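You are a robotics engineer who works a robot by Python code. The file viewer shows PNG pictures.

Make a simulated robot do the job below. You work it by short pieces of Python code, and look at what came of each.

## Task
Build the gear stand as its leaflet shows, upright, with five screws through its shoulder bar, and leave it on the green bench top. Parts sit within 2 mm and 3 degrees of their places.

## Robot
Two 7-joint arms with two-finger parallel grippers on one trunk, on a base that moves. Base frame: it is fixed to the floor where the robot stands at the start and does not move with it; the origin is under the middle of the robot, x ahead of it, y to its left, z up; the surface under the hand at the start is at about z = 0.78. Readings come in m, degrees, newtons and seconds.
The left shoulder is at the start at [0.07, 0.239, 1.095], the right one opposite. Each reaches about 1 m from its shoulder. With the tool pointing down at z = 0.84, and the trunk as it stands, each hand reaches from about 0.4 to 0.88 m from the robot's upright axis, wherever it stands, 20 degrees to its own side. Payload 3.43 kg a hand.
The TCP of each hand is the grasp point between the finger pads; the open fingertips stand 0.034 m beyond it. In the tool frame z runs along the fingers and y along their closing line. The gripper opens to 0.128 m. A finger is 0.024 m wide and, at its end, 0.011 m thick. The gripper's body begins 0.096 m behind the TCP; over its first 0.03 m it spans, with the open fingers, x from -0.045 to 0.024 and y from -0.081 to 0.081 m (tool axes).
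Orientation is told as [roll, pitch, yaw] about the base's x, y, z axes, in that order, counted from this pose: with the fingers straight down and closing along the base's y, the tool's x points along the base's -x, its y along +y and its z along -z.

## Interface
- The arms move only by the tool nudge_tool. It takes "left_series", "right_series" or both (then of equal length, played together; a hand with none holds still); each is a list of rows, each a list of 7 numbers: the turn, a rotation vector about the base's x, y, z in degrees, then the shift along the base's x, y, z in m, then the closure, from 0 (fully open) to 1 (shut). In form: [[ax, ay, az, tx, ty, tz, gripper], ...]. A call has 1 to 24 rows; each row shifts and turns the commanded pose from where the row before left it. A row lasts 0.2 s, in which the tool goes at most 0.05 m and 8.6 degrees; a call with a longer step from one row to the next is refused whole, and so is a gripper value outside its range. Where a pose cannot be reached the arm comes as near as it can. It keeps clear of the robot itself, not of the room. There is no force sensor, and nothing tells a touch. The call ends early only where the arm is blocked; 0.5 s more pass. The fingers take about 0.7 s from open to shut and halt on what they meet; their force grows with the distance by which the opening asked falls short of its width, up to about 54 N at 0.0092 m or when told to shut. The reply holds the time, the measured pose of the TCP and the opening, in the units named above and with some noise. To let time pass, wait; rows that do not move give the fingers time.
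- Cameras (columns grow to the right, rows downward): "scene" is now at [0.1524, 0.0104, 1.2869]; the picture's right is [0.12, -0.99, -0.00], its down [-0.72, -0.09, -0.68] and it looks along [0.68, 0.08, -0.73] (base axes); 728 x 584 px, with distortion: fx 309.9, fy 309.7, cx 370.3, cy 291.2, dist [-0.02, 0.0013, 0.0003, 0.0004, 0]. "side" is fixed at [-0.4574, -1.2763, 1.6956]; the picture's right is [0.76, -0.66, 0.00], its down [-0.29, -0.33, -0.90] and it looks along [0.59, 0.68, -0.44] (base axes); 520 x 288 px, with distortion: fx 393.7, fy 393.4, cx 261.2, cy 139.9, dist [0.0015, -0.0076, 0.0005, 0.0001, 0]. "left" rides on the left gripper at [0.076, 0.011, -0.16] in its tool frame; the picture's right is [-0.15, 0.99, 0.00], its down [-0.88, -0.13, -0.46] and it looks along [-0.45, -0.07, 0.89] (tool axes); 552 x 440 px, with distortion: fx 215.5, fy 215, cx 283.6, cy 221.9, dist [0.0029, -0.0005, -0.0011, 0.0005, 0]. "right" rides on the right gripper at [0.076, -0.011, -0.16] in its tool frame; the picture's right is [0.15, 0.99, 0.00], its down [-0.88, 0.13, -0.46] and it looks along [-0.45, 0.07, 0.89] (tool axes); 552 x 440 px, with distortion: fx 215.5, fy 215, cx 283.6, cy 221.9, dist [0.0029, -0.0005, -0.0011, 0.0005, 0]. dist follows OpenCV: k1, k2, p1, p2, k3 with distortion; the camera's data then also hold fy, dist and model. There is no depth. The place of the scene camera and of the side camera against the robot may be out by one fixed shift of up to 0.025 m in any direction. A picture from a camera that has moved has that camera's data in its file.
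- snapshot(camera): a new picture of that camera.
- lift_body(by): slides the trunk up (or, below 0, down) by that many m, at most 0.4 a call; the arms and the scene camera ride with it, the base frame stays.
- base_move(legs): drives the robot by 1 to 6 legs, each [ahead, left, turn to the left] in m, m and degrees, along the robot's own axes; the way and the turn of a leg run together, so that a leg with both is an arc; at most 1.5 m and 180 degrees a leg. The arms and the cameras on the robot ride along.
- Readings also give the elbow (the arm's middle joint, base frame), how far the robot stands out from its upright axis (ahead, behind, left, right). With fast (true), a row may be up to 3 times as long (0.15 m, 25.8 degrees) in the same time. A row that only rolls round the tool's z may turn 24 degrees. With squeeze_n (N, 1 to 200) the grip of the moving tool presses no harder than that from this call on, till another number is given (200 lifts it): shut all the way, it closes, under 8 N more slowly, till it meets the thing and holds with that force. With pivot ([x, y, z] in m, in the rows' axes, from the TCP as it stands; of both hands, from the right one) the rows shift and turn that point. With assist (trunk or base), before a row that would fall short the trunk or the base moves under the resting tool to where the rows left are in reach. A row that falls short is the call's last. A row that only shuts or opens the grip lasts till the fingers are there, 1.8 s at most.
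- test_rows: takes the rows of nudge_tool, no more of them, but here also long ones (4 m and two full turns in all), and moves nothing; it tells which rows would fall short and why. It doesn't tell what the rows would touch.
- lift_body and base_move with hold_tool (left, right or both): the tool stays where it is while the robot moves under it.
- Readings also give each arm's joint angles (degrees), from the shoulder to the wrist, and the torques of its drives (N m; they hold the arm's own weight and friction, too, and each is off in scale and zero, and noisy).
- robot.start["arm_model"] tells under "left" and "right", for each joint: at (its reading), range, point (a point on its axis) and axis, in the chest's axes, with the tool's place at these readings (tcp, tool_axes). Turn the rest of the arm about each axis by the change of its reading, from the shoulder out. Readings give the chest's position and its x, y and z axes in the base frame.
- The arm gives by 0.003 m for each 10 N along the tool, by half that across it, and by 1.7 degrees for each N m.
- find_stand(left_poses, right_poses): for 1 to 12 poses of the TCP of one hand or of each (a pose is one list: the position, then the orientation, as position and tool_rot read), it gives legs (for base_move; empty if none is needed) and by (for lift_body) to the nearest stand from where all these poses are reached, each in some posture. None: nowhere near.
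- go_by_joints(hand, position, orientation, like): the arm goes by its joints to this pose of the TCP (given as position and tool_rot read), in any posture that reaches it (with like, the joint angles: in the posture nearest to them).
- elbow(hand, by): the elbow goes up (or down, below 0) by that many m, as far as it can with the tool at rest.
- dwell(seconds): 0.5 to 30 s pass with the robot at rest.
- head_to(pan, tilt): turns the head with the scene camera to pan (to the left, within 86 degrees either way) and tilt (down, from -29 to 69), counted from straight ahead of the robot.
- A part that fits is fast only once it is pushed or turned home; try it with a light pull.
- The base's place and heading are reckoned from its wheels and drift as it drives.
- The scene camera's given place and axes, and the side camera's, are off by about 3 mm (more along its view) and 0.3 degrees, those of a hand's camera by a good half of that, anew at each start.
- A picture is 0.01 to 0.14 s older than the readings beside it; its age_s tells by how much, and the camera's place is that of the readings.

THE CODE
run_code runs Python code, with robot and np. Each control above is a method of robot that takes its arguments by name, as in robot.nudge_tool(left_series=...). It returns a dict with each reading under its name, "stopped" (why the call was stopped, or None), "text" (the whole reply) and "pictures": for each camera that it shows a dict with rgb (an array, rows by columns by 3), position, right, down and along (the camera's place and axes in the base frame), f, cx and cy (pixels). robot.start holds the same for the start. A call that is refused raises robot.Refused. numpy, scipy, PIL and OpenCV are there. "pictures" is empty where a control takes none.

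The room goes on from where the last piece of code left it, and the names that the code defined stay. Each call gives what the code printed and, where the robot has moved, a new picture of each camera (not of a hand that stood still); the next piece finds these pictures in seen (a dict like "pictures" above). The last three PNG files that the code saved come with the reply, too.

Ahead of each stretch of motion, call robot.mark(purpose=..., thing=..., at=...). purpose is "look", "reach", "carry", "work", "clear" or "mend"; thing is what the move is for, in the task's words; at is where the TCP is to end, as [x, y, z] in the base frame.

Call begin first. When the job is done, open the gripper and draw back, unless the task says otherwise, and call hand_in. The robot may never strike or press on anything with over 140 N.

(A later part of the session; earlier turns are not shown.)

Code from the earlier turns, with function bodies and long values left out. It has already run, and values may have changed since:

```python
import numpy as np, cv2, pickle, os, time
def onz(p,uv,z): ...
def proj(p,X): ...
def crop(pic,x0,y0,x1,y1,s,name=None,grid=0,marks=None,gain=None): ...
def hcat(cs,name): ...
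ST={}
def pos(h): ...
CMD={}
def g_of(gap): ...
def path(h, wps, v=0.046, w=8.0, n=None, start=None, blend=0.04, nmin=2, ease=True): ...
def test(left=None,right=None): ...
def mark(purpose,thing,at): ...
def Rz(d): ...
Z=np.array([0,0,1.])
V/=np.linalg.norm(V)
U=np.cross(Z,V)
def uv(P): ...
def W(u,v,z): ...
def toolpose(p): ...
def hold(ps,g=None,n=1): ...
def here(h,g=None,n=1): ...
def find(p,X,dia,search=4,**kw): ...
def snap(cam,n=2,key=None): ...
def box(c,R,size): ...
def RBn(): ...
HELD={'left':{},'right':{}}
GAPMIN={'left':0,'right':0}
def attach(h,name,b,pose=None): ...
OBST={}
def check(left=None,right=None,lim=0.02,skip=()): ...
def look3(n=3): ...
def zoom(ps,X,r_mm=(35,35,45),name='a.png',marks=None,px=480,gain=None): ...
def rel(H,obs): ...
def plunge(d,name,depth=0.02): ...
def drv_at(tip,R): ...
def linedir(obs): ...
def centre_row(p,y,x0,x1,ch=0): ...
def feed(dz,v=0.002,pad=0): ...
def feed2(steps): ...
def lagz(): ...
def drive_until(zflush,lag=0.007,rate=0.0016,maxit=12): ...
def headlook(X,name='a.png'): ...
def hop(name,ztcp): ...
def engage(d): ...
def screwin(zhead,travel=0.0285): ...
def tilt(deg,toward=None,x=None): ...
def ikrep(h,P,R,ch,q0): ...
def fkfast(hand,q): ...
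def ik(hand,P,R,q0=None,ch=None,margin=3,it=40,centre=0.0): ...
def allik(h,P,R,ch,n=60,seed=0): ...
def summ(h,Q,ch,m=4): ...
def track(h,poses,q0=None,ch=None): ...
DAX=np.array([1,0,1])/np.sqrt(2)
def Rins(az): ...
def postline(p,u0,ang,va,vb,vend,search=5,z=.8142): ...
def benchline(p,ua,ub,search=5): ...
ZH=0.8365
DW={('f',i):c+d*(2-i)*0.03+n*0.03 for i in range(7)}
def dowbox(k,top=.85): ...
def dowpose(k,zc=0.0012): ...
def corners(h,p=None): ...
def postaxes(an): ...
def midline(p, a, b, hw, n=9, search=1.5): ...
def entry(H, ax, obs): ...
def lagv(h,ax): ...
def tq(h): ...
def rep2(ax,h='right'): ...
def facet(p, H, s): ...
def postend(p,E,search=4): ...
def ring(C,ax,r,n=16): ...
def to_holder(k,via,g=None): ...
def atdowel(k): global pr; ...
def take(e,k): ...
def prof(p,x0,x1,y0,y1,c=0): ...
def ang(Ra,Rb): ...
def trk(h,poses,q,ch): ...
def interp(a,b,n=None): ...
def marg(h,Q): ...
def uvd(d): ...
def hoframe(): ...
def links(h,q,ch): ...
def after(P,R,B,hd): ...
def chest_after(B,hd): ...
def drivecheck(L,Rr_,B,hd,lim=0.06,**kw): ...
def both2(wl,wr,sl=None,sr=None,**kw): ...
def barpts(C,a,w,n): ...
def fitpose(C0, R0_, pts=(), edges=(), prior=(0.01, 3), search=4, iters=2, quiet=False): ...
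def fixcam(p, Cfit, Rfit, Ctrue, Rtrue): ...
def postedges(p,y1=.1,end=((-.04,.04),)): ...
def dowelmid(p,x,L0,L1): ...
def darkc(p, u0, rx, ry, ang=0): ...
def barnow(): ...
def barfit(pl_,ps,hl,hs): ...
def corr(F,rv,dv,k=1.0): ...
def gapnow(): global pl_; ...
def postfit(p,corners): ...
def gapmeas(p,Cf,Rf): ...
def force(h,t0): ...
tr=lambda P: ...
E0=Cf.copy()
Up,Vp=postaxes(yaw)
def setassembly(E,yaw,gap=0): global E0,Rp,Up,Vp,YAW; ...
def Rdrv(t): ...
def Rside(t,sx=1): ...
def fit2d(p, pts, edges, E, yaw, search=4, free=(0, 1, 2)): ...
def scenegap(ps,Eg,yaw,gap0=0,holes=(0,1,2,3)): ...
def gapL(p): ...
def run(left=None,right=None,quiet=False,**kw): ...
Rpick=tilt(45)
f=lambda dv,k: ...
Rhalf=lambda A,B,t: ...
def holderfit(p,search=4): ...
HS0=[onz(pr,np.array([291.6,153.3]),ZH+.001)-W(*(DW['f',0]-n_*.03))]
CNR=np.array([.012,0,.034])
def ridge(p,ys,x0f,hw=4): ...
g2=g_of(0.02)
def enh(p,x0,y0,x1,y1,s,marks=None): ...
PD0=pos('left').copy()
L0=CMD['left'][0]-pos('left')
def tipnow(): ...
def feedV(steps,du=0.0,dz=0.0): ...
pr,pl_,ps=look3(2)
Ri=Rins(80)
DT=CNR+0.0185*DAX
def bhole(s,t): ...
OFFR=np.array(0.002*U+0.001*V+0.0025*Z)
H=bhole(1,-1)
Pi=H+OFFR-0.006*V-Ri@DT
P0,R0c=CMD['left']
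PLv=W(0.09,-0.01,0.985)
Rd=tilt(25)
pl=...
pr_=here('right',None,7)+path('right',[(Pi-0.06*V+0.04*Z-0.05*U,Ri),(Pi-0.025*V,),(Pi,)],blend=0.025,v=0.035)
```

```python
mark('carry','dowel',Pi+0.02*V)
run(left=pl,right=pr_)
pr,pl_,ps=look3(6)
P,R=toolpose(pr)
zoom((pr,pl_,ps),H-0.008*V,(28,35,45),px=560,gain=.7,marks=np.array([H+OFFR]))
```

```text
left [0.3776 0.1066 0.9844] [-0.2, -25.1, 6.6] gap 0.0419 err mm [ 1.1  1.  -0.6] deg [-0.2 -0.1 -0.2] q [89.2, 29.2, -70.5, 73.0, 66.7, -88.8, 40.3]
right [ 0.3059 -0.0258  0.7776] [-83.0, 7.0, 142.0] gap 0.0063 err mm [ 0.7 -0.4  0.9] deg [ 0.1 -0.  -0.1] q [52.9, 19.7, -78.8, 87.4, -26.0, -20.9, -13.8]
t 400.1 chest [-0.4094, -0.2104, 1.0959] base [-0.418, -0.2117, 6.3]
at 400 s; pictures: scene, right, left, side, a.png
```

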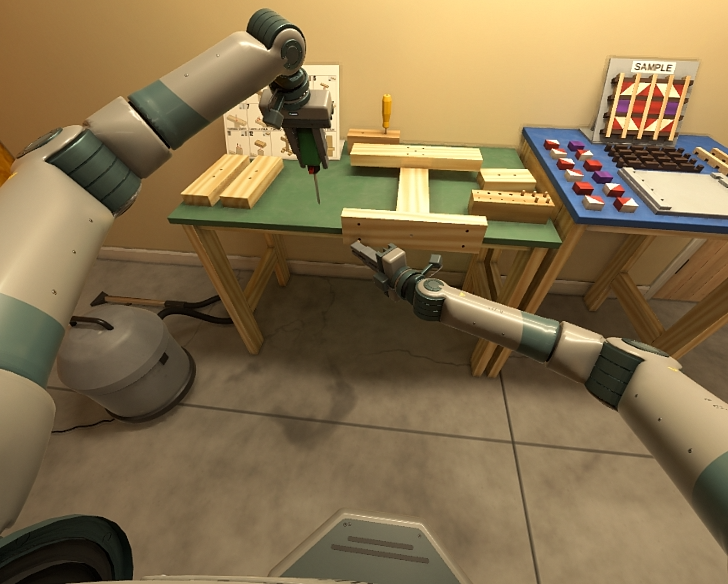

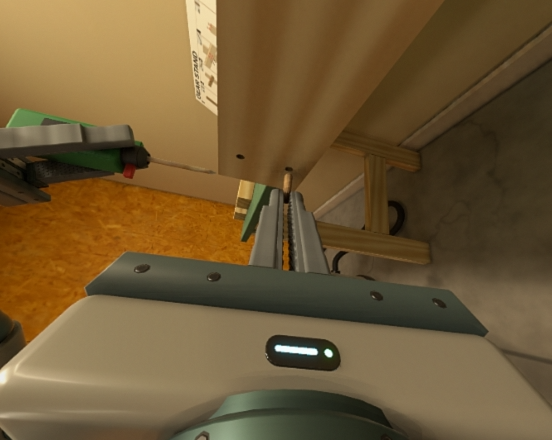

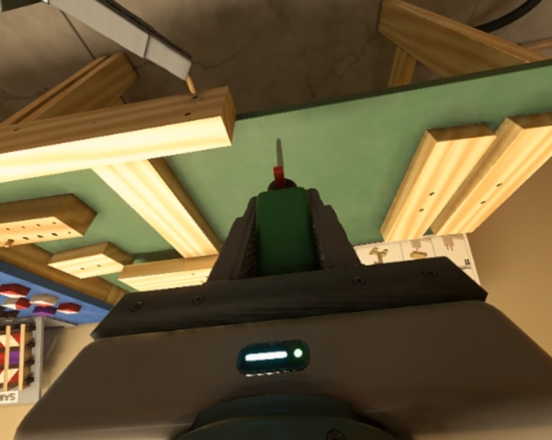

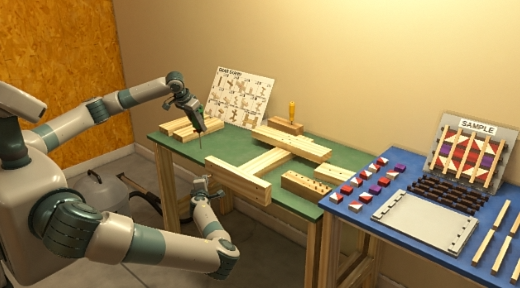

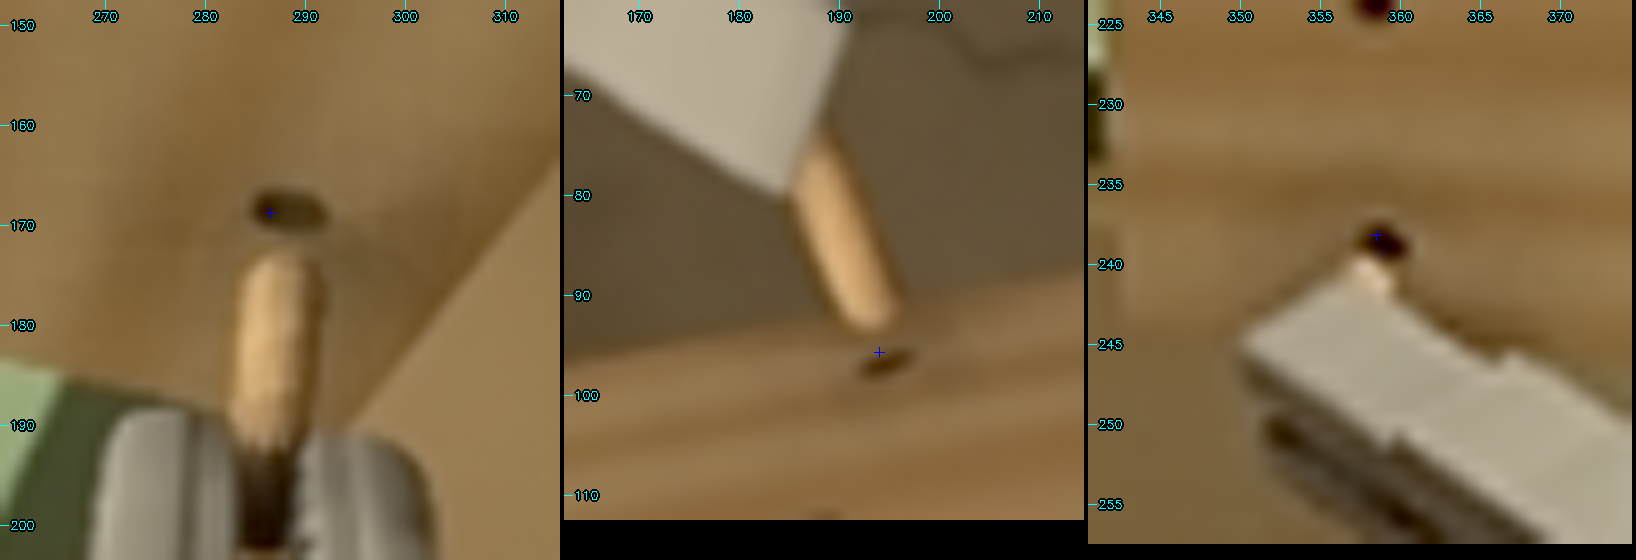

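```python
mR=(np.array([286.85,187.]),np.array([287.85,177.7]))
h1=darkc(pr,(288.5,168.6),4,2,5);h2=darkc(pl_,(194.8,96.7),3,1.2,-20);print(h1,h2)
m2=midline(pl_,(188.6,80),(192.6,90),2.9,search=0.8)
d,dr=entry(H+OFFR,V,[(pr,h1,*mR),(pl_,h2,*m2)])
dt=rel(H+OFFR,[(pr,h1,(288.2,173.8)),(pl_,h2,(193.6,92.8))])
T0R=tq('right')
```

```text
[288.3915 168.7403] [194.6965  96.9139]
  midline [188.35  80.1 ] [192.39  90.08] width [4.9 4.9 4.9 5.  5.  4.9 4.9 4.9 4.8] res 0.05
entry-hole u,v,z mm [ 0.4  0.  -0.5] axis off deg u,v,z [-1.4 -0.   0.5]
tip-hole u,v,z mm [ 0.8 -5.  -0.5] [array([-0.03, -0.15]), array([ 0.01, -0.12])]
at 400 s; pictures: none, as the robot has not moved
```

```python
def dlen(p):
    c=p['rgb'][176:212,285:288].mean((1,2));return [(176+i,int(x)) for i,x in enumerate(c)]
def pressdowel(d,gap,what,extra=0.0125):
    global pr,T0R,PENT
    P0,R0c=CMD['right'];P1=P0-d;L=(CMD['right'][0]-pos('right'))@V;T0R=tq('right');v0=pos('right')@V
    mark('work',what,P1+(gap+.0135)*V)
    run(right=[(P1+0.0005*V,R0c,1)]+path('right',[(P1+(gap+0.004)*V,)],start=(P1+0.0005*V,R0c,1),v=0.004),quiet=True)
    lag=(CMD['right'][0]-pos('right'))@V-L;F=force('right',T0R)[0];print('stage 1 lag',round(lag*1e3,1),F)
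    if lag>0.003 and F[1]>7: print('NOT IN');return False
    R2=Rz(-0.8)@R0c
    run(right=path('right',[(P1+(gap+.0135+extra)*V-0.002*U+(R0c-R2)@CNR,R2)],v=0.005),quiet=True)
    print('went',round((pos('right')@V-v0-gap)*1e3,1),'lag',round(((CMD['right'][0]-pos('right'))@V-L)*1e3,1),'F',force('right',T0R)[0]);PENT=(P1,R0c,L,v0+gap)
    pr=snap('right',4);print(dlen(pr));return True
pressdowel(d,0.005,'dowel into the base bar')
crop(pr,255,160,320,220,11,'a.png',grid=5,gain=.6)
```

```text
stage 1 lag -0.6 [ 2.2  2.8 -0.4]
went 14.7 lag 11.1 F [ 1.7 25.2  1.2]
[(176, 49), (177, 48), (178, 46), (179, 44), (180, 42), (181, 37), (182, 33), (183, 33), (184, 36), (185, 48), (186, 55), (187, 64), (188, 75), (189, 79), (190, 78), (191, 78), (192, 70), (193, 51), (194, 32), (195, 20), (196, 16), (197, 13), (198, 9), (199, 7), (200, 5), (201, 5), (202, 7), (203, 11), (204, 38), (205, 74), (206, 79), (207, 83), (208, 84), (209, 79), (210, 74), (211, 76)]
at 403 s; pictures: scene, right, side, a.png
```

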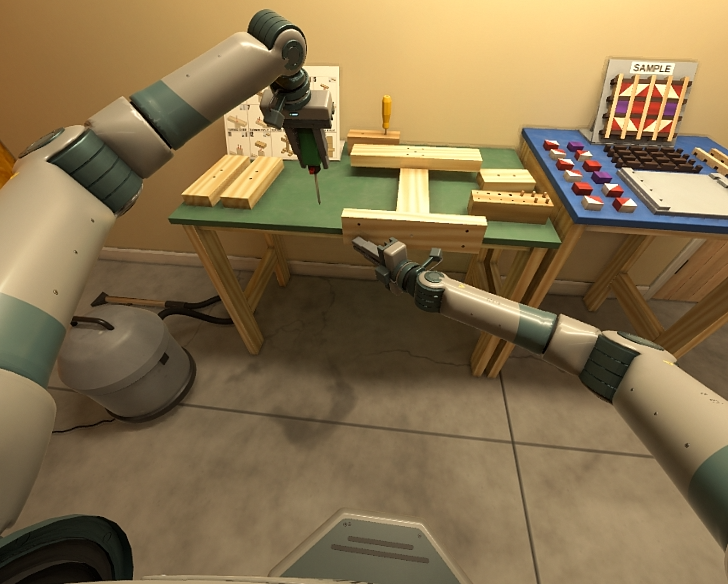

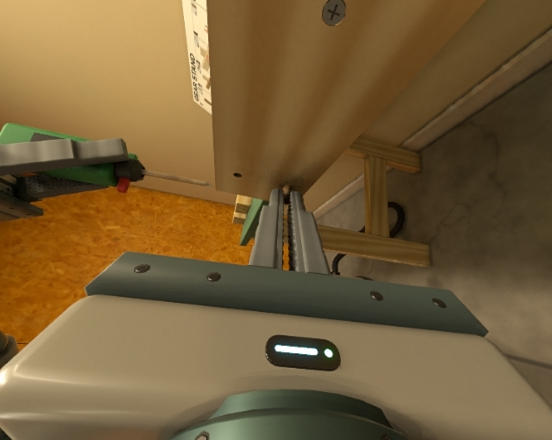

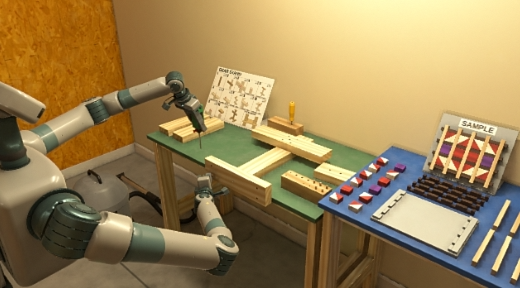

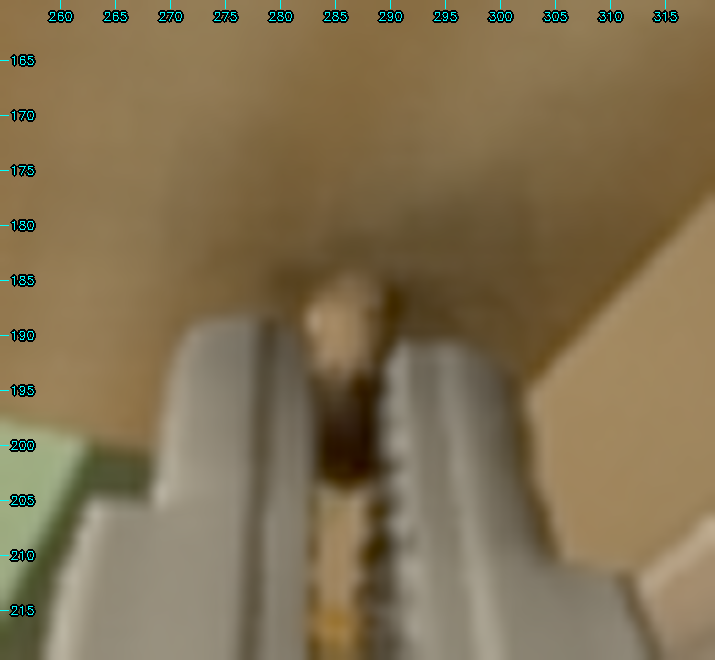

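```python
def pulltest(what,more=0.003,pull=0.0045):
    global pr
    P1,R0c,L,ve=PENT;Pc,Rc_=CMD['right']
    Pn=pos('right');vin=Pn@V+0.001
    Pb=P1+((vin+L-pull)-P1@V)*V
    mark('work',what+' (light pull)',Pn)
    pl=[(Pc+more*V,Rc_,1)]*2+path('right',[(Pb,R0c)],start=(Pc+more*V,Rc_,1),v=0.008)
    run(right=pl,quiet=True);print('at',round((pos('right')@V-ve)*1e3,1),'lag',round(((CMD['right'][0]-pos('right'))@V-L)*1e3,1),'F',force('right',T0R)[0])
    pr=snap('right',4);print(dlen(pr))
pulltest('dowel')
crop(pr,255,160,320,220,11,'a.png',grid=5,gain=.6)
```

```text
at 14.7 lag -3.5 F [ 1.9 -4.4  2.4]
[(176, 53), (177, 53), (178, 51), (179, 50), (180, 48), (181, 46), (182, 42), (183, 39), (184, 34), (185, 29), (186, 27), (187, 27), (188, 45), (189, 56), (190, 49), (191, 47), (192, 46), (193, 42), (194, 36), (195, 28), (196, 20), (197, 15), (198, 11), (199, 9), (200, 6), (201, 5), (202, 4), (203, 4), (204, 4), (205, 5), (206, 6), (207, 23), (208, 77), (209, 82), (210, 79), (211, 82)]
at 405 s; pictures: scene, side, a.png
```

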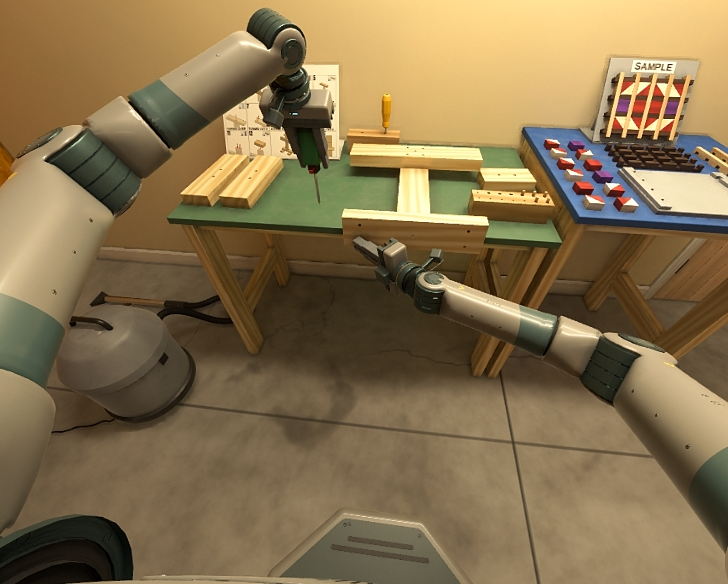

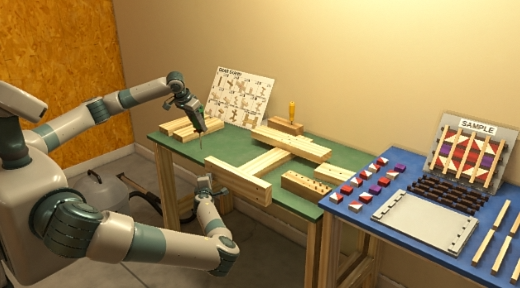

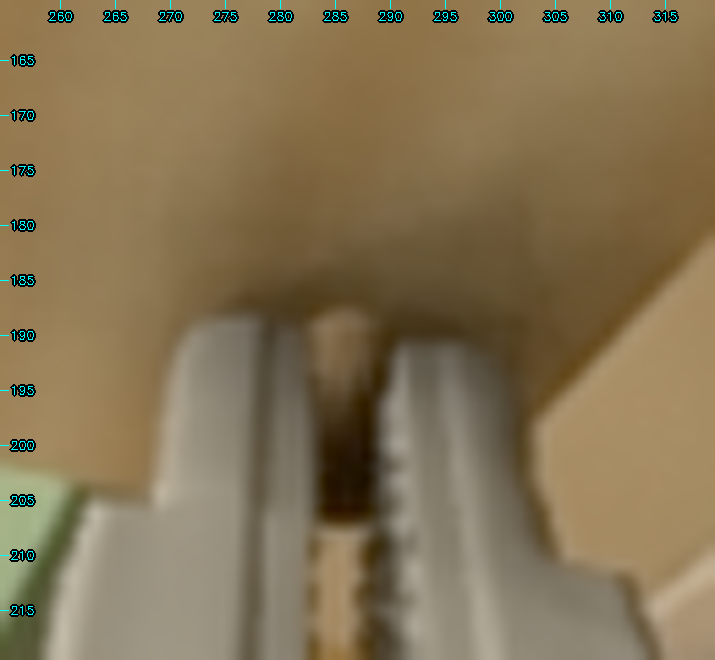

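```python
def leave_and_fetch(k,dh,via):
    HELD['right'].clear();GAPMIN['right']=0
    P0,R0c=CMD['right'];P0b=P0+0.003*V;s=(P0,R0c,g2)
    Pp=W(*DW[k])+dh+0.0012*Z-Rpick@CNR
    pl=[s]+path('right',[(P0b-0.032*V,)]+via+[(Pp+0.06*Z-0.02*V,Rpick),(Pp+0.022*Z-0.001*V,)],start=s,blend=0.018)+[(Pp+dz*Z,Rpick,g2) for dz in(.012,.004,0)]
    return pl
OBST['bd1']=box(bhole(1,-1)-0.008*V,RBn(),[.008,.017,.008])
dh=np.array(-0.0005*U-0.003*V+0.0015*Z)
Xs=[]
for i in(0,1,2,3):
    u=find(ps,W(*DW['f',i]),.0085 if i else .005,3);print(None if u is None else (uv(onz(ps,u,ZH))-DW['f',i]).round(4))
for i in(1,2,3):
    u=find(pl_,W(*DW['f',i]),.0085,4);print('L',None if u is None else (uv(onz(pl_,u,ZH+.002))-DW['f',i]).round(4))
pl=leave_and_fetch(('f',4),dh,[(W(-0.16,-0.11,0.89),Rhalf(Ri,Rpick,.4))])
check(right=pl,lim=0.025,frm=2);test(right=pl);Q=track('right',pl)
```

```text
None
[0.0031 0.0005 0.    ]
None
[0.0025 0.0056 0.    ]
L [ 0.0089 -0.0043  0.002 ]
L [ 0.0087 -0.0032  0.002 ]
L [ 0.0089 -0.0024  0.002 ]
rows 24 near: r.tip+1/holder 3@23, r.tip-1/holder 3@23, r.tip-1/dwf5 5@21, r.tip+1/dwf4 6@21, r.tip-1/dwf4 7@21, r.tip-1/dwn5 9@23, r.tip+1/bd1 11@2, r.tip-1/bd1 13@2, r.fin-1/dwn5 17@23, r.tip+1/basebar 25@10
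every row is in reach
right max err 0.0001 at 0 end [ 66.  21. -35.  55.  33. -65.  14.] min [ 49.  19. -78.  55. -26. -73. -14.] max [ 67.  28. -35. 113.  33. -18.  17.] step 10.0
at 405 s; pictures: scene, side
```

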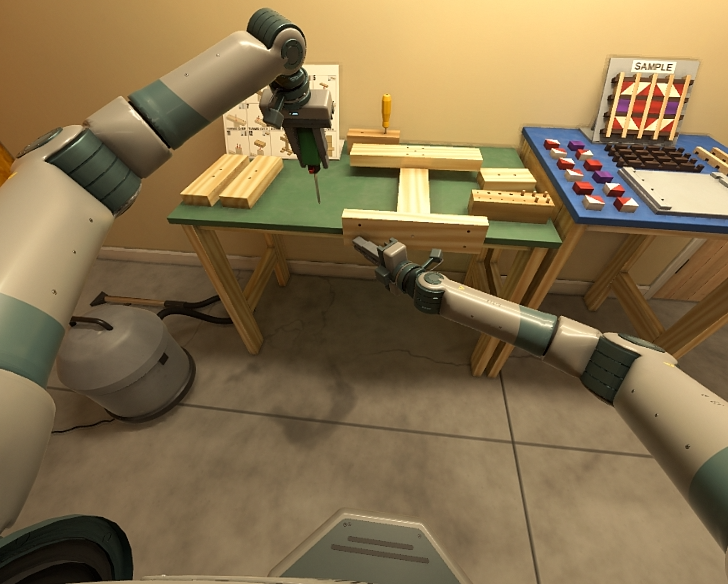

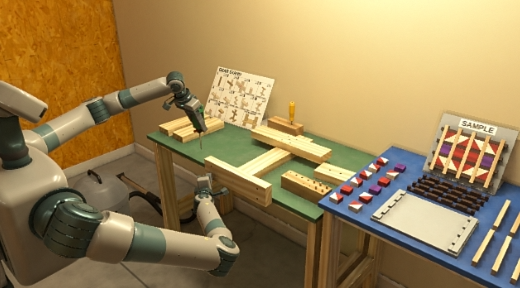

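```python
dh=np.array(0.003*U-0.002*V+0.0015*Z)
pl=leave_and_fetch(('f',4),dh,[(W(-0.16,-0.11,0.895),Rhalf(Ri,Rpick,.4))])[:-3]
mark('reach','dowel',pl[-1][0]-0.022*Z)
run(right=pl,quiet=True)
def settle_on(k,seed):
    global pr,dh
    pr=snap('right',4);HS0[0]=seed;dh=holderfit(pr,5);X=W(*DW[k])+dh
    P,R=toolpose(pr);e=P+R@CNR-X;print('corner - hole',(uvd(e)*1e3).round(1))
    crop(pr,230,135,400,225,6,'a.png',grid=10,marks=proj(pr,np.array([X,X+.014*Z])),gain=.7);return e
e=settle_on(('f',4),dh)
```

```text
holder shift u,v,z mm [ 1.7 -4.9  3.2] 5 0.64
corner - hole [-1.3  2.3 20.8]
at 411 s; pictures: scene, right, side, a.png
```

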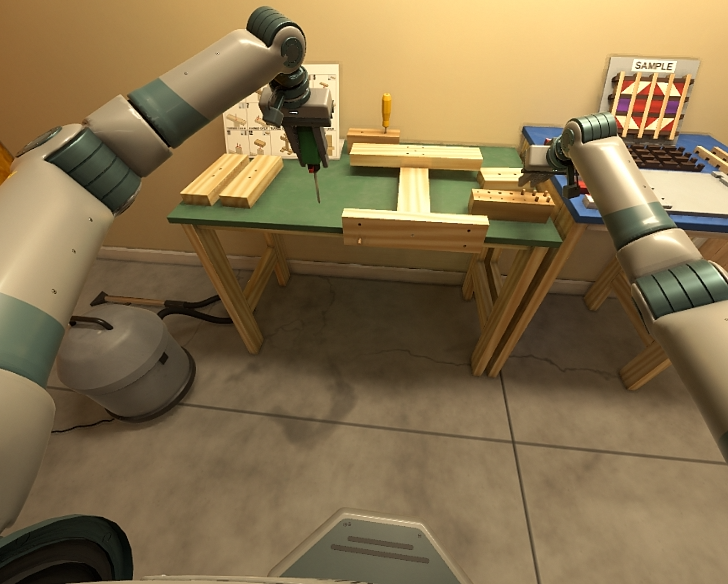

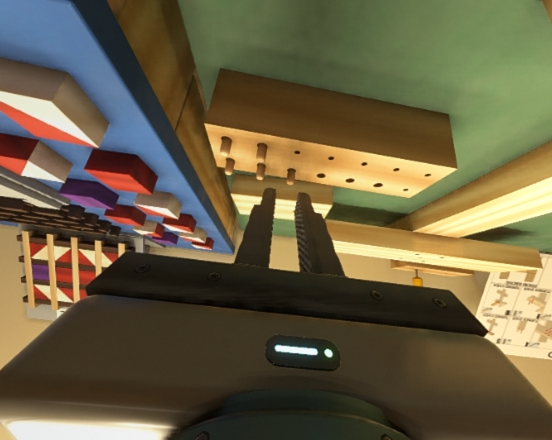

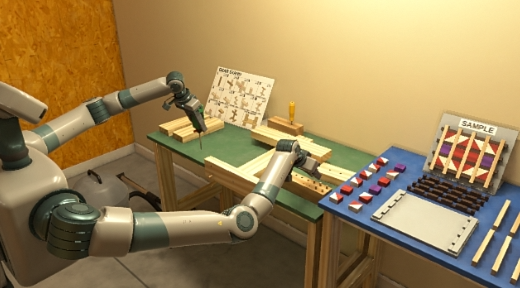

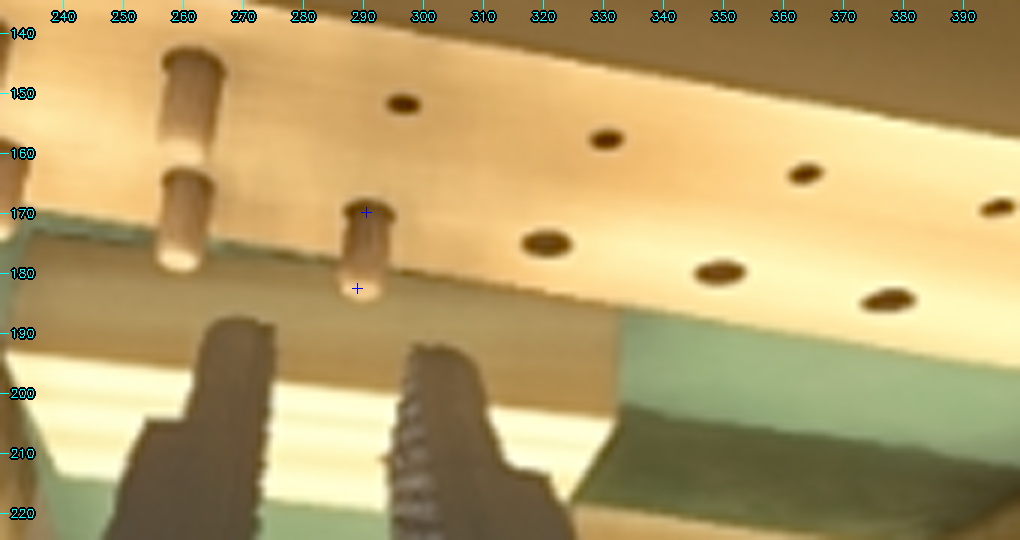

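```python
plold=pl_;pl2=snap('left',5)
def basefit(p,E,yaw,s=1):
    ed=[([-.17,0,.0445],[.1,0,.0445]),([-.17,-.038,.0445],[.1,-.038,.0445]),([-.18,-.033,.0445],[-.18,-.005,.0445])] if s==1 else [([-.1,0,.0445],[.17,0,.0445]),([-.1,-.038,.0445],[.17,-.038,.0445]),([.18,-.033,.0445],[.18,-.005,.0445])]
    C,y,e=fit2d(p,[],ed,E,yaw,search=5);u_,v_=postaxes(y);Hh=C+s*.135*u_-.038*v_;print(p['cam'],uv(C).round(4),round(y,2),round(e,2),'hole line',uv(Hh).round(4));return C,y,Hh
_,y0,H0=basefit(plold,E0,0);C1,y1,H1=basefit(pl2,E0,0)
def descend_take(e,k):
    P0,R0c=CMD['right'];P1=P0-e+0.0008*Z-0.001*V
    pl=[(P1+dz*Z,R0c,g2) for dz in(.016,.008,.003,0,0)]+[(P1,R0c,1)]
    run(right=pl,quiet=True);print('gap',ST['right_finger_gap']);assert ST['right_finger_gap']>0.004
    GAPMIN['right']=0.008;OBST.pop('dw%s%d'%k)
    attach('right','dowel',box(P1+R0c@(CNR+0.002*DAX),RBn(),[.008,.008,.03]))
    return [(P1+dz*Z,R0c,1) for dz in(.005,.014,.028)]
up=descend_take(e,('f',4))
Ri2=Rz(y1-y0)@Ri;Pi=PENT[0]+(H1-H0)+0.048*Z-0.001*U
pl=up+path('right',[(up[-1][0]+0.035*Z-0.01*V,),(W(-0.2,-0.11,0.90),Rhalf(Rpick,Ri,.6)),(Pi-0.035*V+0.005*Z,Ri2),(Pi,)],start=up[-1],blend=0.025)
res=check(right=pl,lim=0.02,frm=3);r=test(right=pl)
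```

```text
left [-0.1526  0.0018  0.7955] 0.0 0.39 hole line [-0.0176 -0.0362  0.7955]
left [-0.1551 -0.0017  0.7955] 0.43 0.18 hole line [-0.0204 -0.0408  0.7955]
gap 0.0058
rows 23 near: r.dowel/basebar 11@22
every row is in reach
at 412 s; pictures: scene, right, side
```

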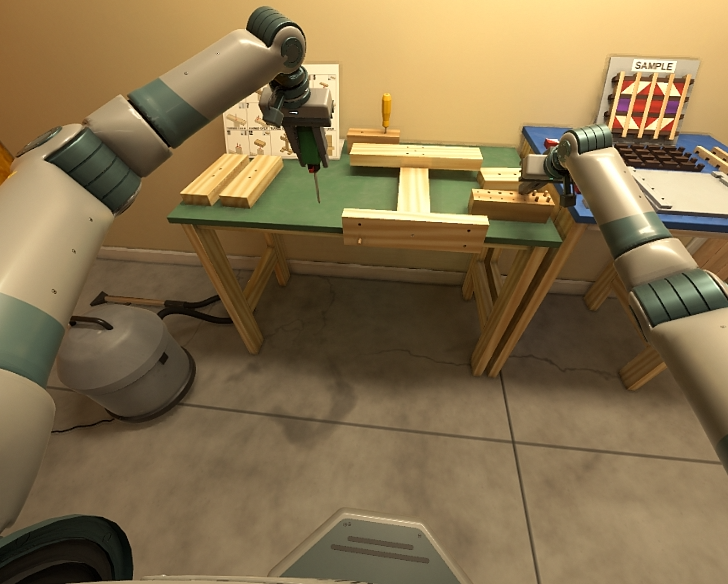

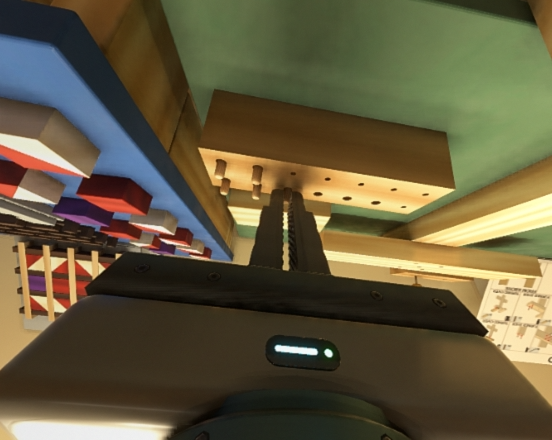

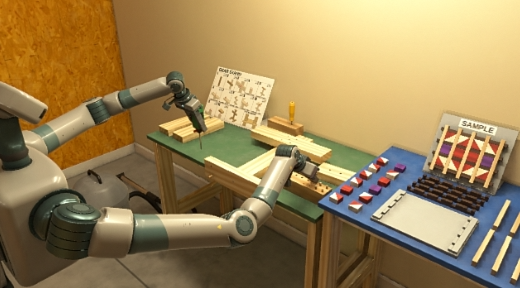

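```python
mark('carry','dowel',Pi+0.02*V)
run(right=pl,quiet=True)
pr,pl_,ps=look3(5);H=H1+0.0265*Z
zoom((pr,pl_,ps),H-0.008*V,(28,35,45),px=560,gain=.7)
```

```text
at 417 s; pictures: scene, right, side, a.png
```

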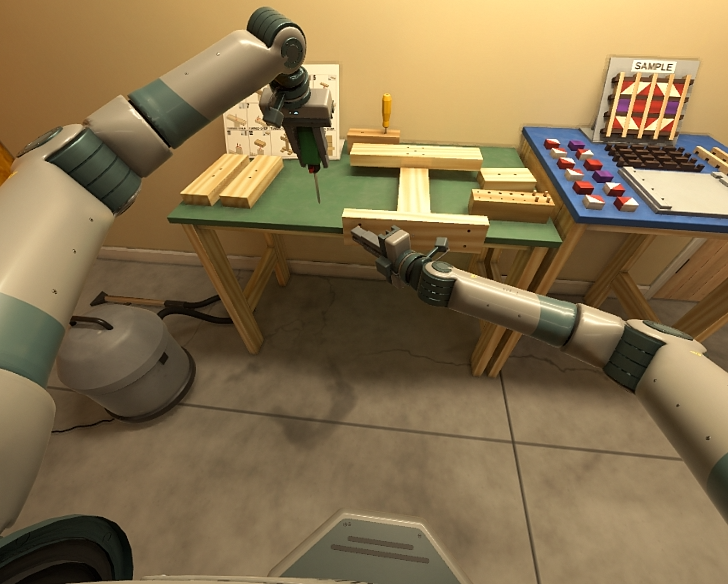

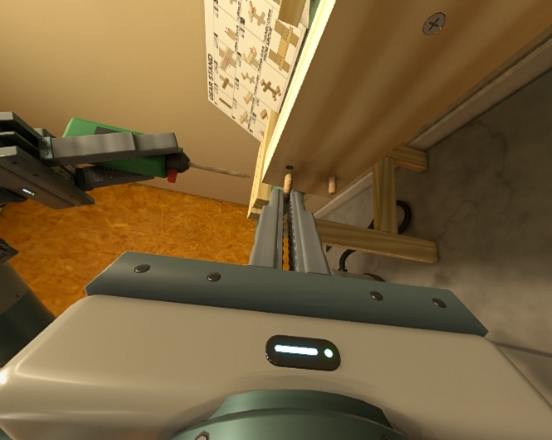

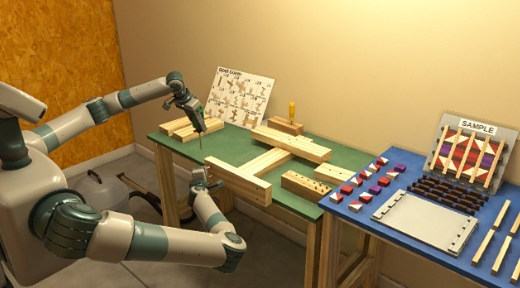

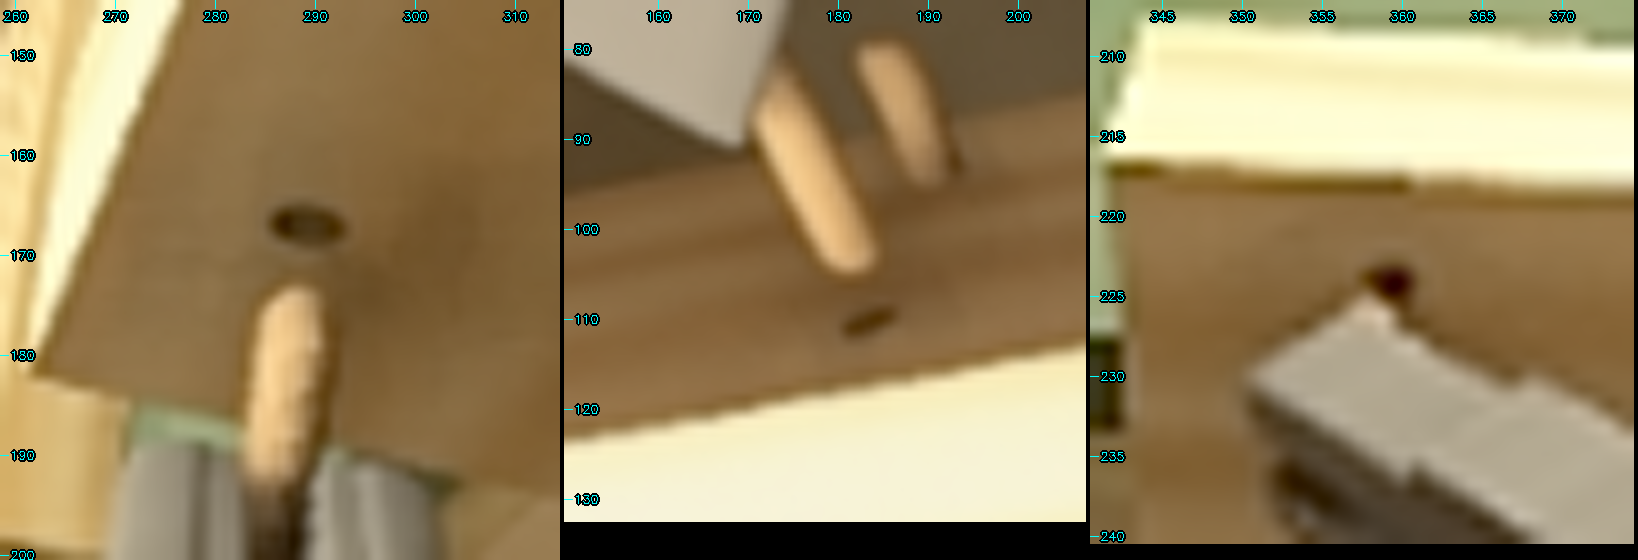

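```python
h1=darkc(pr,(289.3,167),4,2,5);h2=darkc(pl_,(183.5,110.3),3,1.2,-20);print(h1,h2)
m1=midline(pr,(286.7,188),(287.9,177),3.6,search=.8);m2=midline(pl_,(174.7,90),(179.6,100),3.2,search=0.8)
d,dr=entry(H,V,[(pr,h1,*mR),(pl_,h2,*m2)])
dt=rel(H,[(pr,h1,(288.1,174.6)),(pl_,h2,(181.3,103.6))])
assert np.linalg.norm(d)<0.0025
ok=pressdowel(d,-dt@V,'dowel into the base bar',extra=0.0125+0.0055)
crop(pr,255,160,320,220,11,'a.png',grid=5,gain=.6)
```

```text
[289.18   167.0582] [183.368  110.3183]
  midline [286.42 187.97] [287.73 176.98] width [6.2 6.2 6.2 6.1 6.1 6.1 6.1 6.1 6. ] res 0.03
  midline [174.73  89.98] [179.7   99.95] width [5.6 5.6 5.6 5.6 5.5 5.6 5.5 5.5 5.2] res 0.07
entry-hole u,v,z mm [ 1.6 -0.  -0.2] axis off deg u,v,z [ 0.4 -0.   0.1]
tip-hole u,v,z mm [ 1.5 -7.7 -0.1] [array([-0.03, -0.12]), array([ 0.  , -0.11])]
stage 1 lag 0.7 [-1.5 -0.1  1. ]
went 21.5 lag 9.7 F [-0.2 19.5 -0.1]
[(176, 63), (177, 61), (178, 58), (179, 56), (180, 52), (181, 48), (182, 43), (183, 39), (184, 36), (185, 33), (186, 30), (187, 25), (188, 33), (189, 85), (190, 77), (191, 73), (192, 68), (193, 55), (194, 38), (195, 26), (196, 20), (197, 17), (198, 14), (199, 13), (200, 12), (201, 10), (202, 9), (203, 8), (204, 7), (205, 7), (206, 7), (207, 6), (208, 7), (209, 25), (210, 72), (211, 95)]
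at 421 s; pictures: scene, right, side, a.png
```

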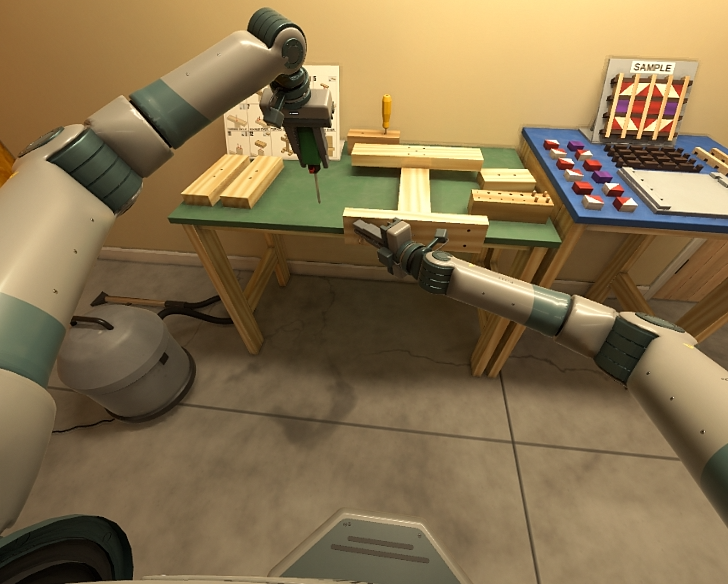

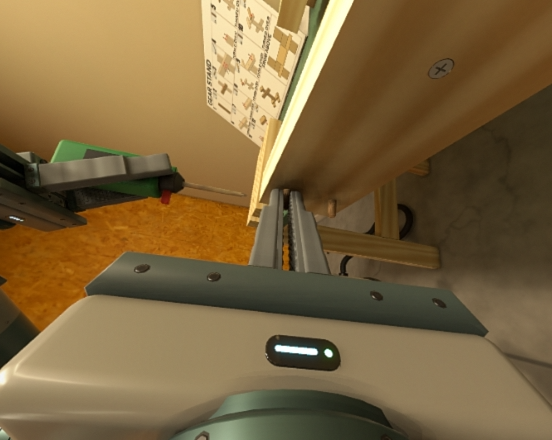

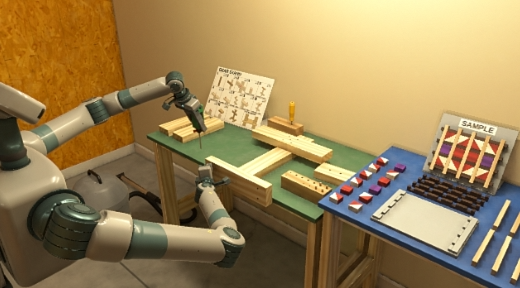

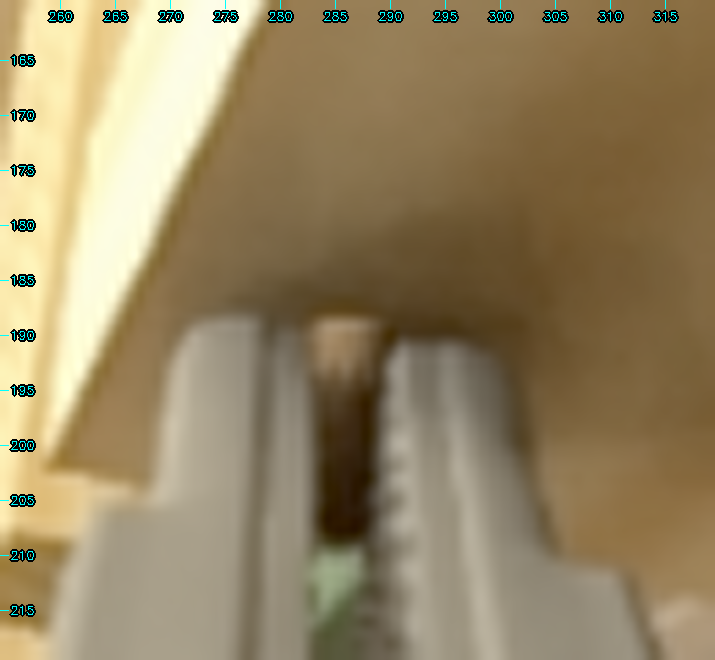

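```python
Pc,Rc_=CMD['right'];P1,R0c,L,ve=PENT
Pn=pos('right');Pu=P1+((Pn@V+L-0.0005)-P1@V)*V
mark('mend','dowel (grip anew and press home)',Pn)
pl=path('right',[(Pu,R0c)],v=0.008)+[(Pu,R0c,g_of(0.016))]
Pr=Pu-0.007*V+0.002*U
pl+=path('right',[(Pr,)],start=pl[-1],v=0.006);pl=hold(pl,None,1)+[(Pr,R0c,1)]
run(right=pl,quiet=True);pr=snap('right',4);print(ST['right_finger_gap'],dlen(pr));T0R=tq('right');v0=pos('right')@V
R2=Rz(-0.8)@R0c
run(right=path('right',[(Pr+0.0155*V-0.0015*U+(R0c-R2)@CNR,R2)],v=0.006),quiet=True)
print('went',round((pos('right')@V-v0)*1e3,1),'F',force('right',T0R)[0]);PENT=(Pr,R0c,L,v0)
pr=snap('right',4);print(dlen(pr))
crop(pr,255,160,320,220,11,'a.png',grid=5,gain=.6)
```

```text
0.0058 [(176, 57), (177, 54), (178, 49), (179, 45), (180, 41), (181, 41), (182, 74), (183, 102), (184, 96), (185, 103), (186, 112), (187, 120), (188, 123), (189, 116), (190, 107), (191, 104), (192, 102), (193, 94), (194, 79), (195, 52), (196, 34), (197, 28), (198, 25), (199, 23), (200, 21), (201, 18), (202, 11), (203, 6), (204, 23), (205, 70), (206, 100), (207, 103), (208, 96), (209, 81), (210, 65), (211, 45)]
went 2.5 F [-2.1 19.3  1.7]
[(176, 58), (177, 55), (178, 53), (179, 50), (180, 46), (181, 43), (182, 38), (183, 39), (184, 73), (185, 97), (186, 104), (187, 111), (188, 117), (189, 119), (190, 112), (191, 99), (192, 93), (193, 90), (194, 77), (195, 60), (196, 44), (197, 38), (198, 34), (199, 30), (200, 28), (201, 24), (202, 13), (203, 7), (204, 39), (205, 93), (206, 102), (207, 101), (208, 97), (209, 94), (210, 90), (211, 75)]
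at 424 s; pictures: scene, right, side, a.png
```

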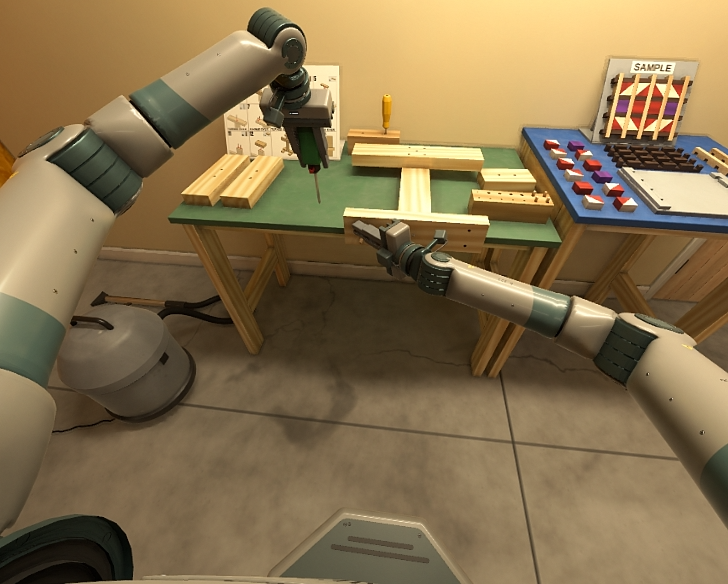

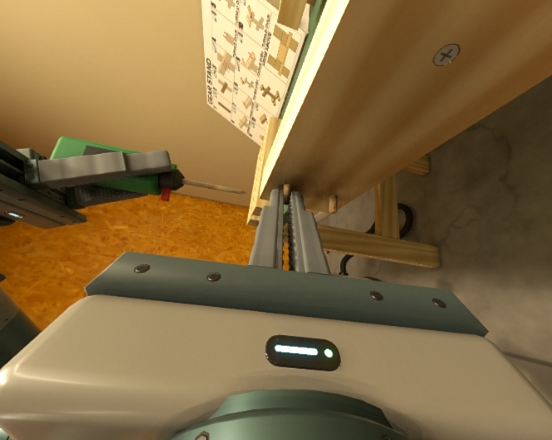

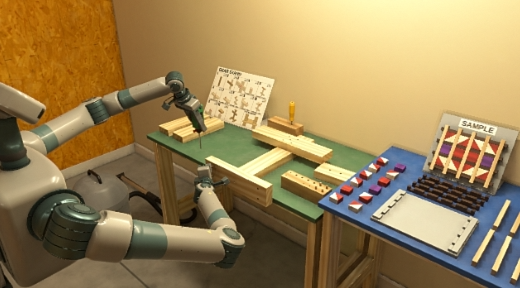

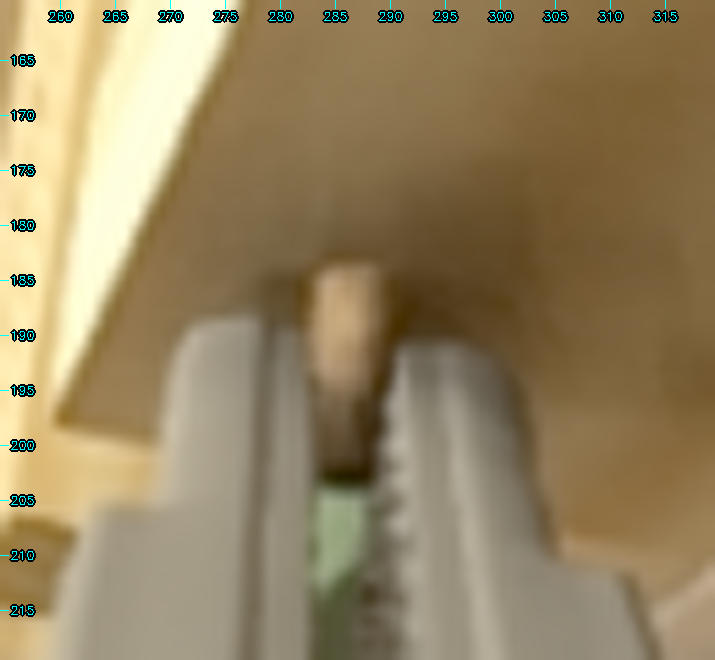

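```python
run(right=path('right',[(CMD['right'][0]+0.0045*V,)],v=0.003),quiet=True)
print('went',round((pos('right')@V-v0)*1e3,1),'F',force('right',T0R)[0])
pr,pl_,ps=look3(4);print(dlen(pr))
hcat([crop(pr,255,160,360,230,8,grid=5,gain=.6),crop(pl_,150,70,220,130,9,grid=10,gain=.6)],'a.png')
```

```text
went 6.1 F [-2.  26.8  2.1]
[(176, 59), (177, 57), (178, 55), (179, 53), (180, 50), (181, 46), (182, 41), (183, 40), (184, 36), (185, 57), (186, 91), (187, 97), (188, 105), (189, 111), (190, 112), (191, 103), (192, 94), (193, 91), (194, 87), (195, 80), (196, 71), (197, 53), (198, 43), (199, 38), (200, 32), (201, 34), (202, 27), (203, 13), (204, 8), (205, 46), (206, 97), (207, 101), (208, 96), (209, 93), (210, 94), (211, 86)]
at 425 s; pictures: scene, side, a.png
```

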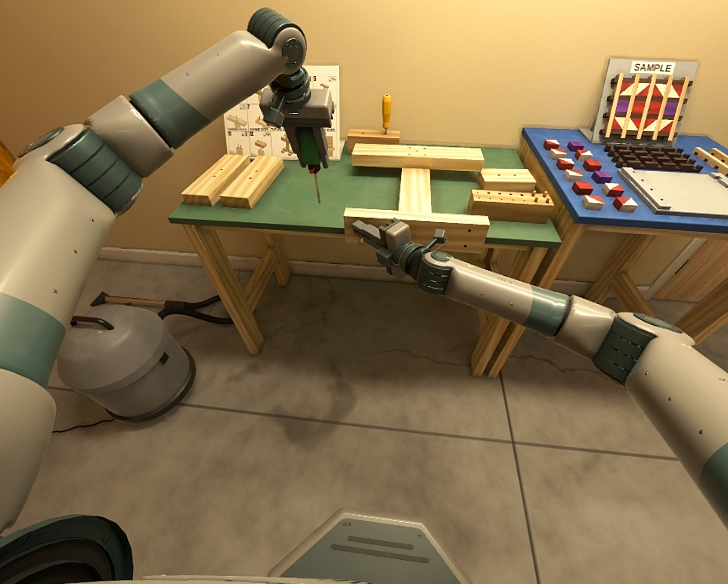

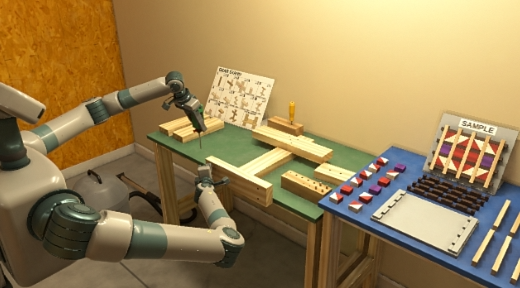

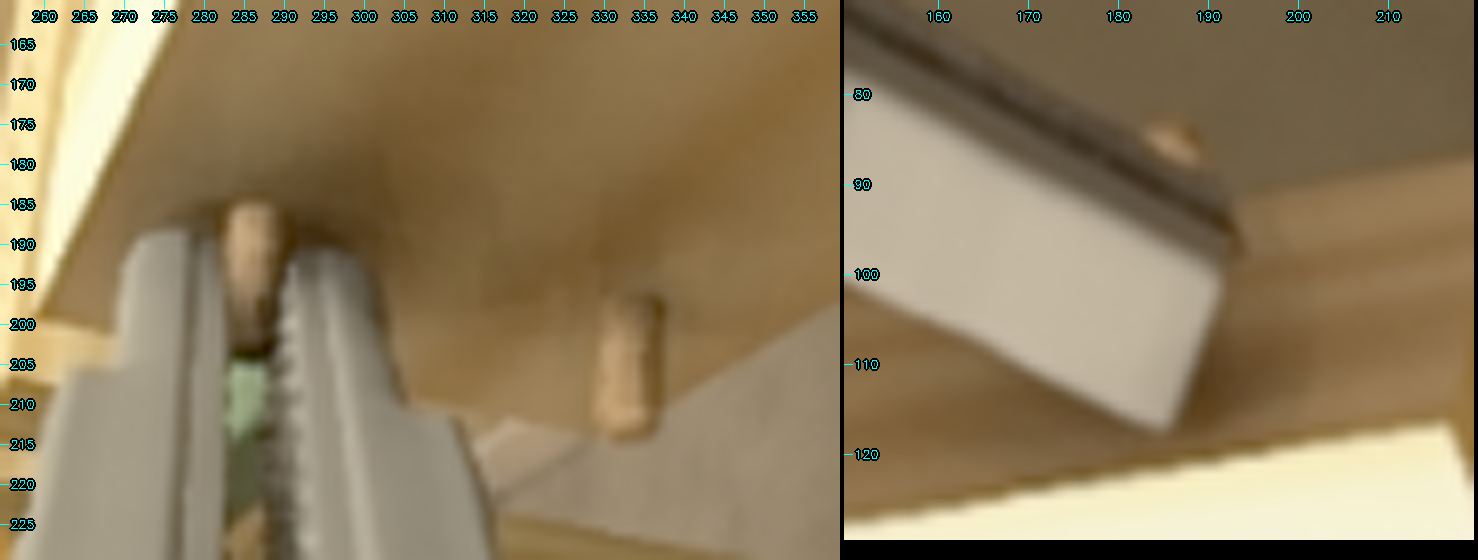

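```python
def pulltest(what,pull=0.004):
    global pr
    P1,R0c,L,ve=PENT;Pn=pos('right')
    Pb=P1+((Pn@V+L-pull)-P1@V)*V
    mark('work',what+' (light pull)',Pn)
    run(right=path('right',[(Pb,R0c)],v=0.008),quiet=True);print('moved',round((pos('right')-Pn)@V*1e3,1),'lag',round(((CMD['right'][0]-pos('right'))@V-L)*1e3,1),'F',force('right',T0R)[0])
    pr=snap('right',4);print(dlen(pr))
pulltest('dowel',0.005)
C1,y1,H1=basefit(snap('left',4),E0,0)
```

```text
moved -1.7 lag -3.3 F [-2.5 -5.3  2.8]
[(176, 61), (177, 58), (178, 56), (179, 54), (180, 52), (181, 48), (182, 43), (183, 41), (184, 36), (185, 58), (186, 95), (187, 99), (188, 106), (189, 112), (190, 115), (191, 110), (192, 101), (193, 95), (194, 92), (195, 83), (196, 71), (197, 58), (198, 44), (199, 37), (200, 33), (201, 29), (202, 32), (203, 24), (204, 10), (205, 14), (206, 57), (207, 106), (208, 100), (209, 99), (210, 100), (211, 78)]
left [-0.1597  0.0001  0.7955] 0.31 0.19 hole line [-0.0249 -0.0387  0.7955]
at 426 s; pictures: scene, side
```

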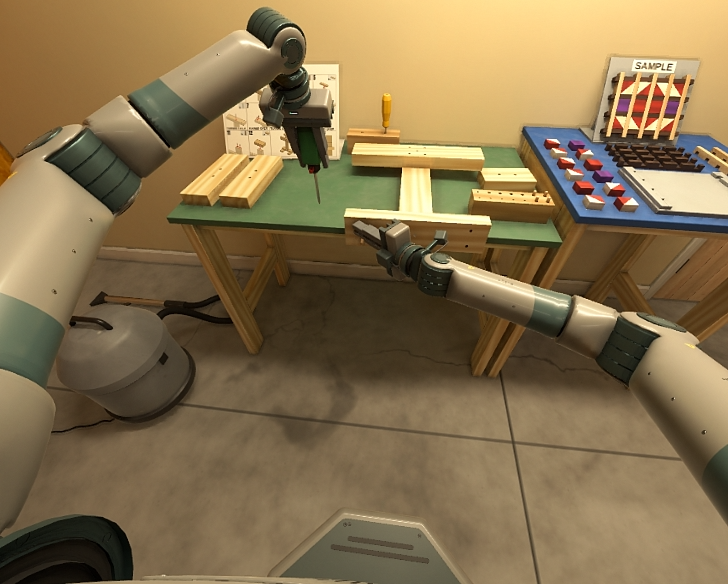

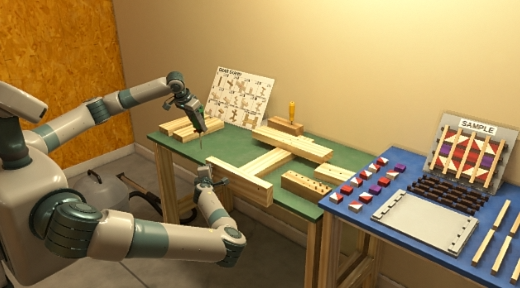

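```python
P0,R0c=CMD['right'];P0b=P0+0.0025*V
mark('mend','dowel (press it home with the fingertip)',P0b-0.012*V)
s=(P0b,R0c,g_of(0.016))
pl=[(P0b,R0c,1),s]+path('right',[(P0b-0.024*V,)],start=s,v=0.012);pl=hold(pl,1)
run(right=pl,quiet=True);GAPMIN['right']=0;HELD['right'].clear()
pr,pl_,ps=look3(6)
hcat([crop(pr,255,145,360,215,8,grid=5,gain=.6),crop(pl_,150,65,220,130,10,grid=10,gain=.6)],'a.png')
```

```text
at 429 s; pictures: scene, right, side, a.png
```

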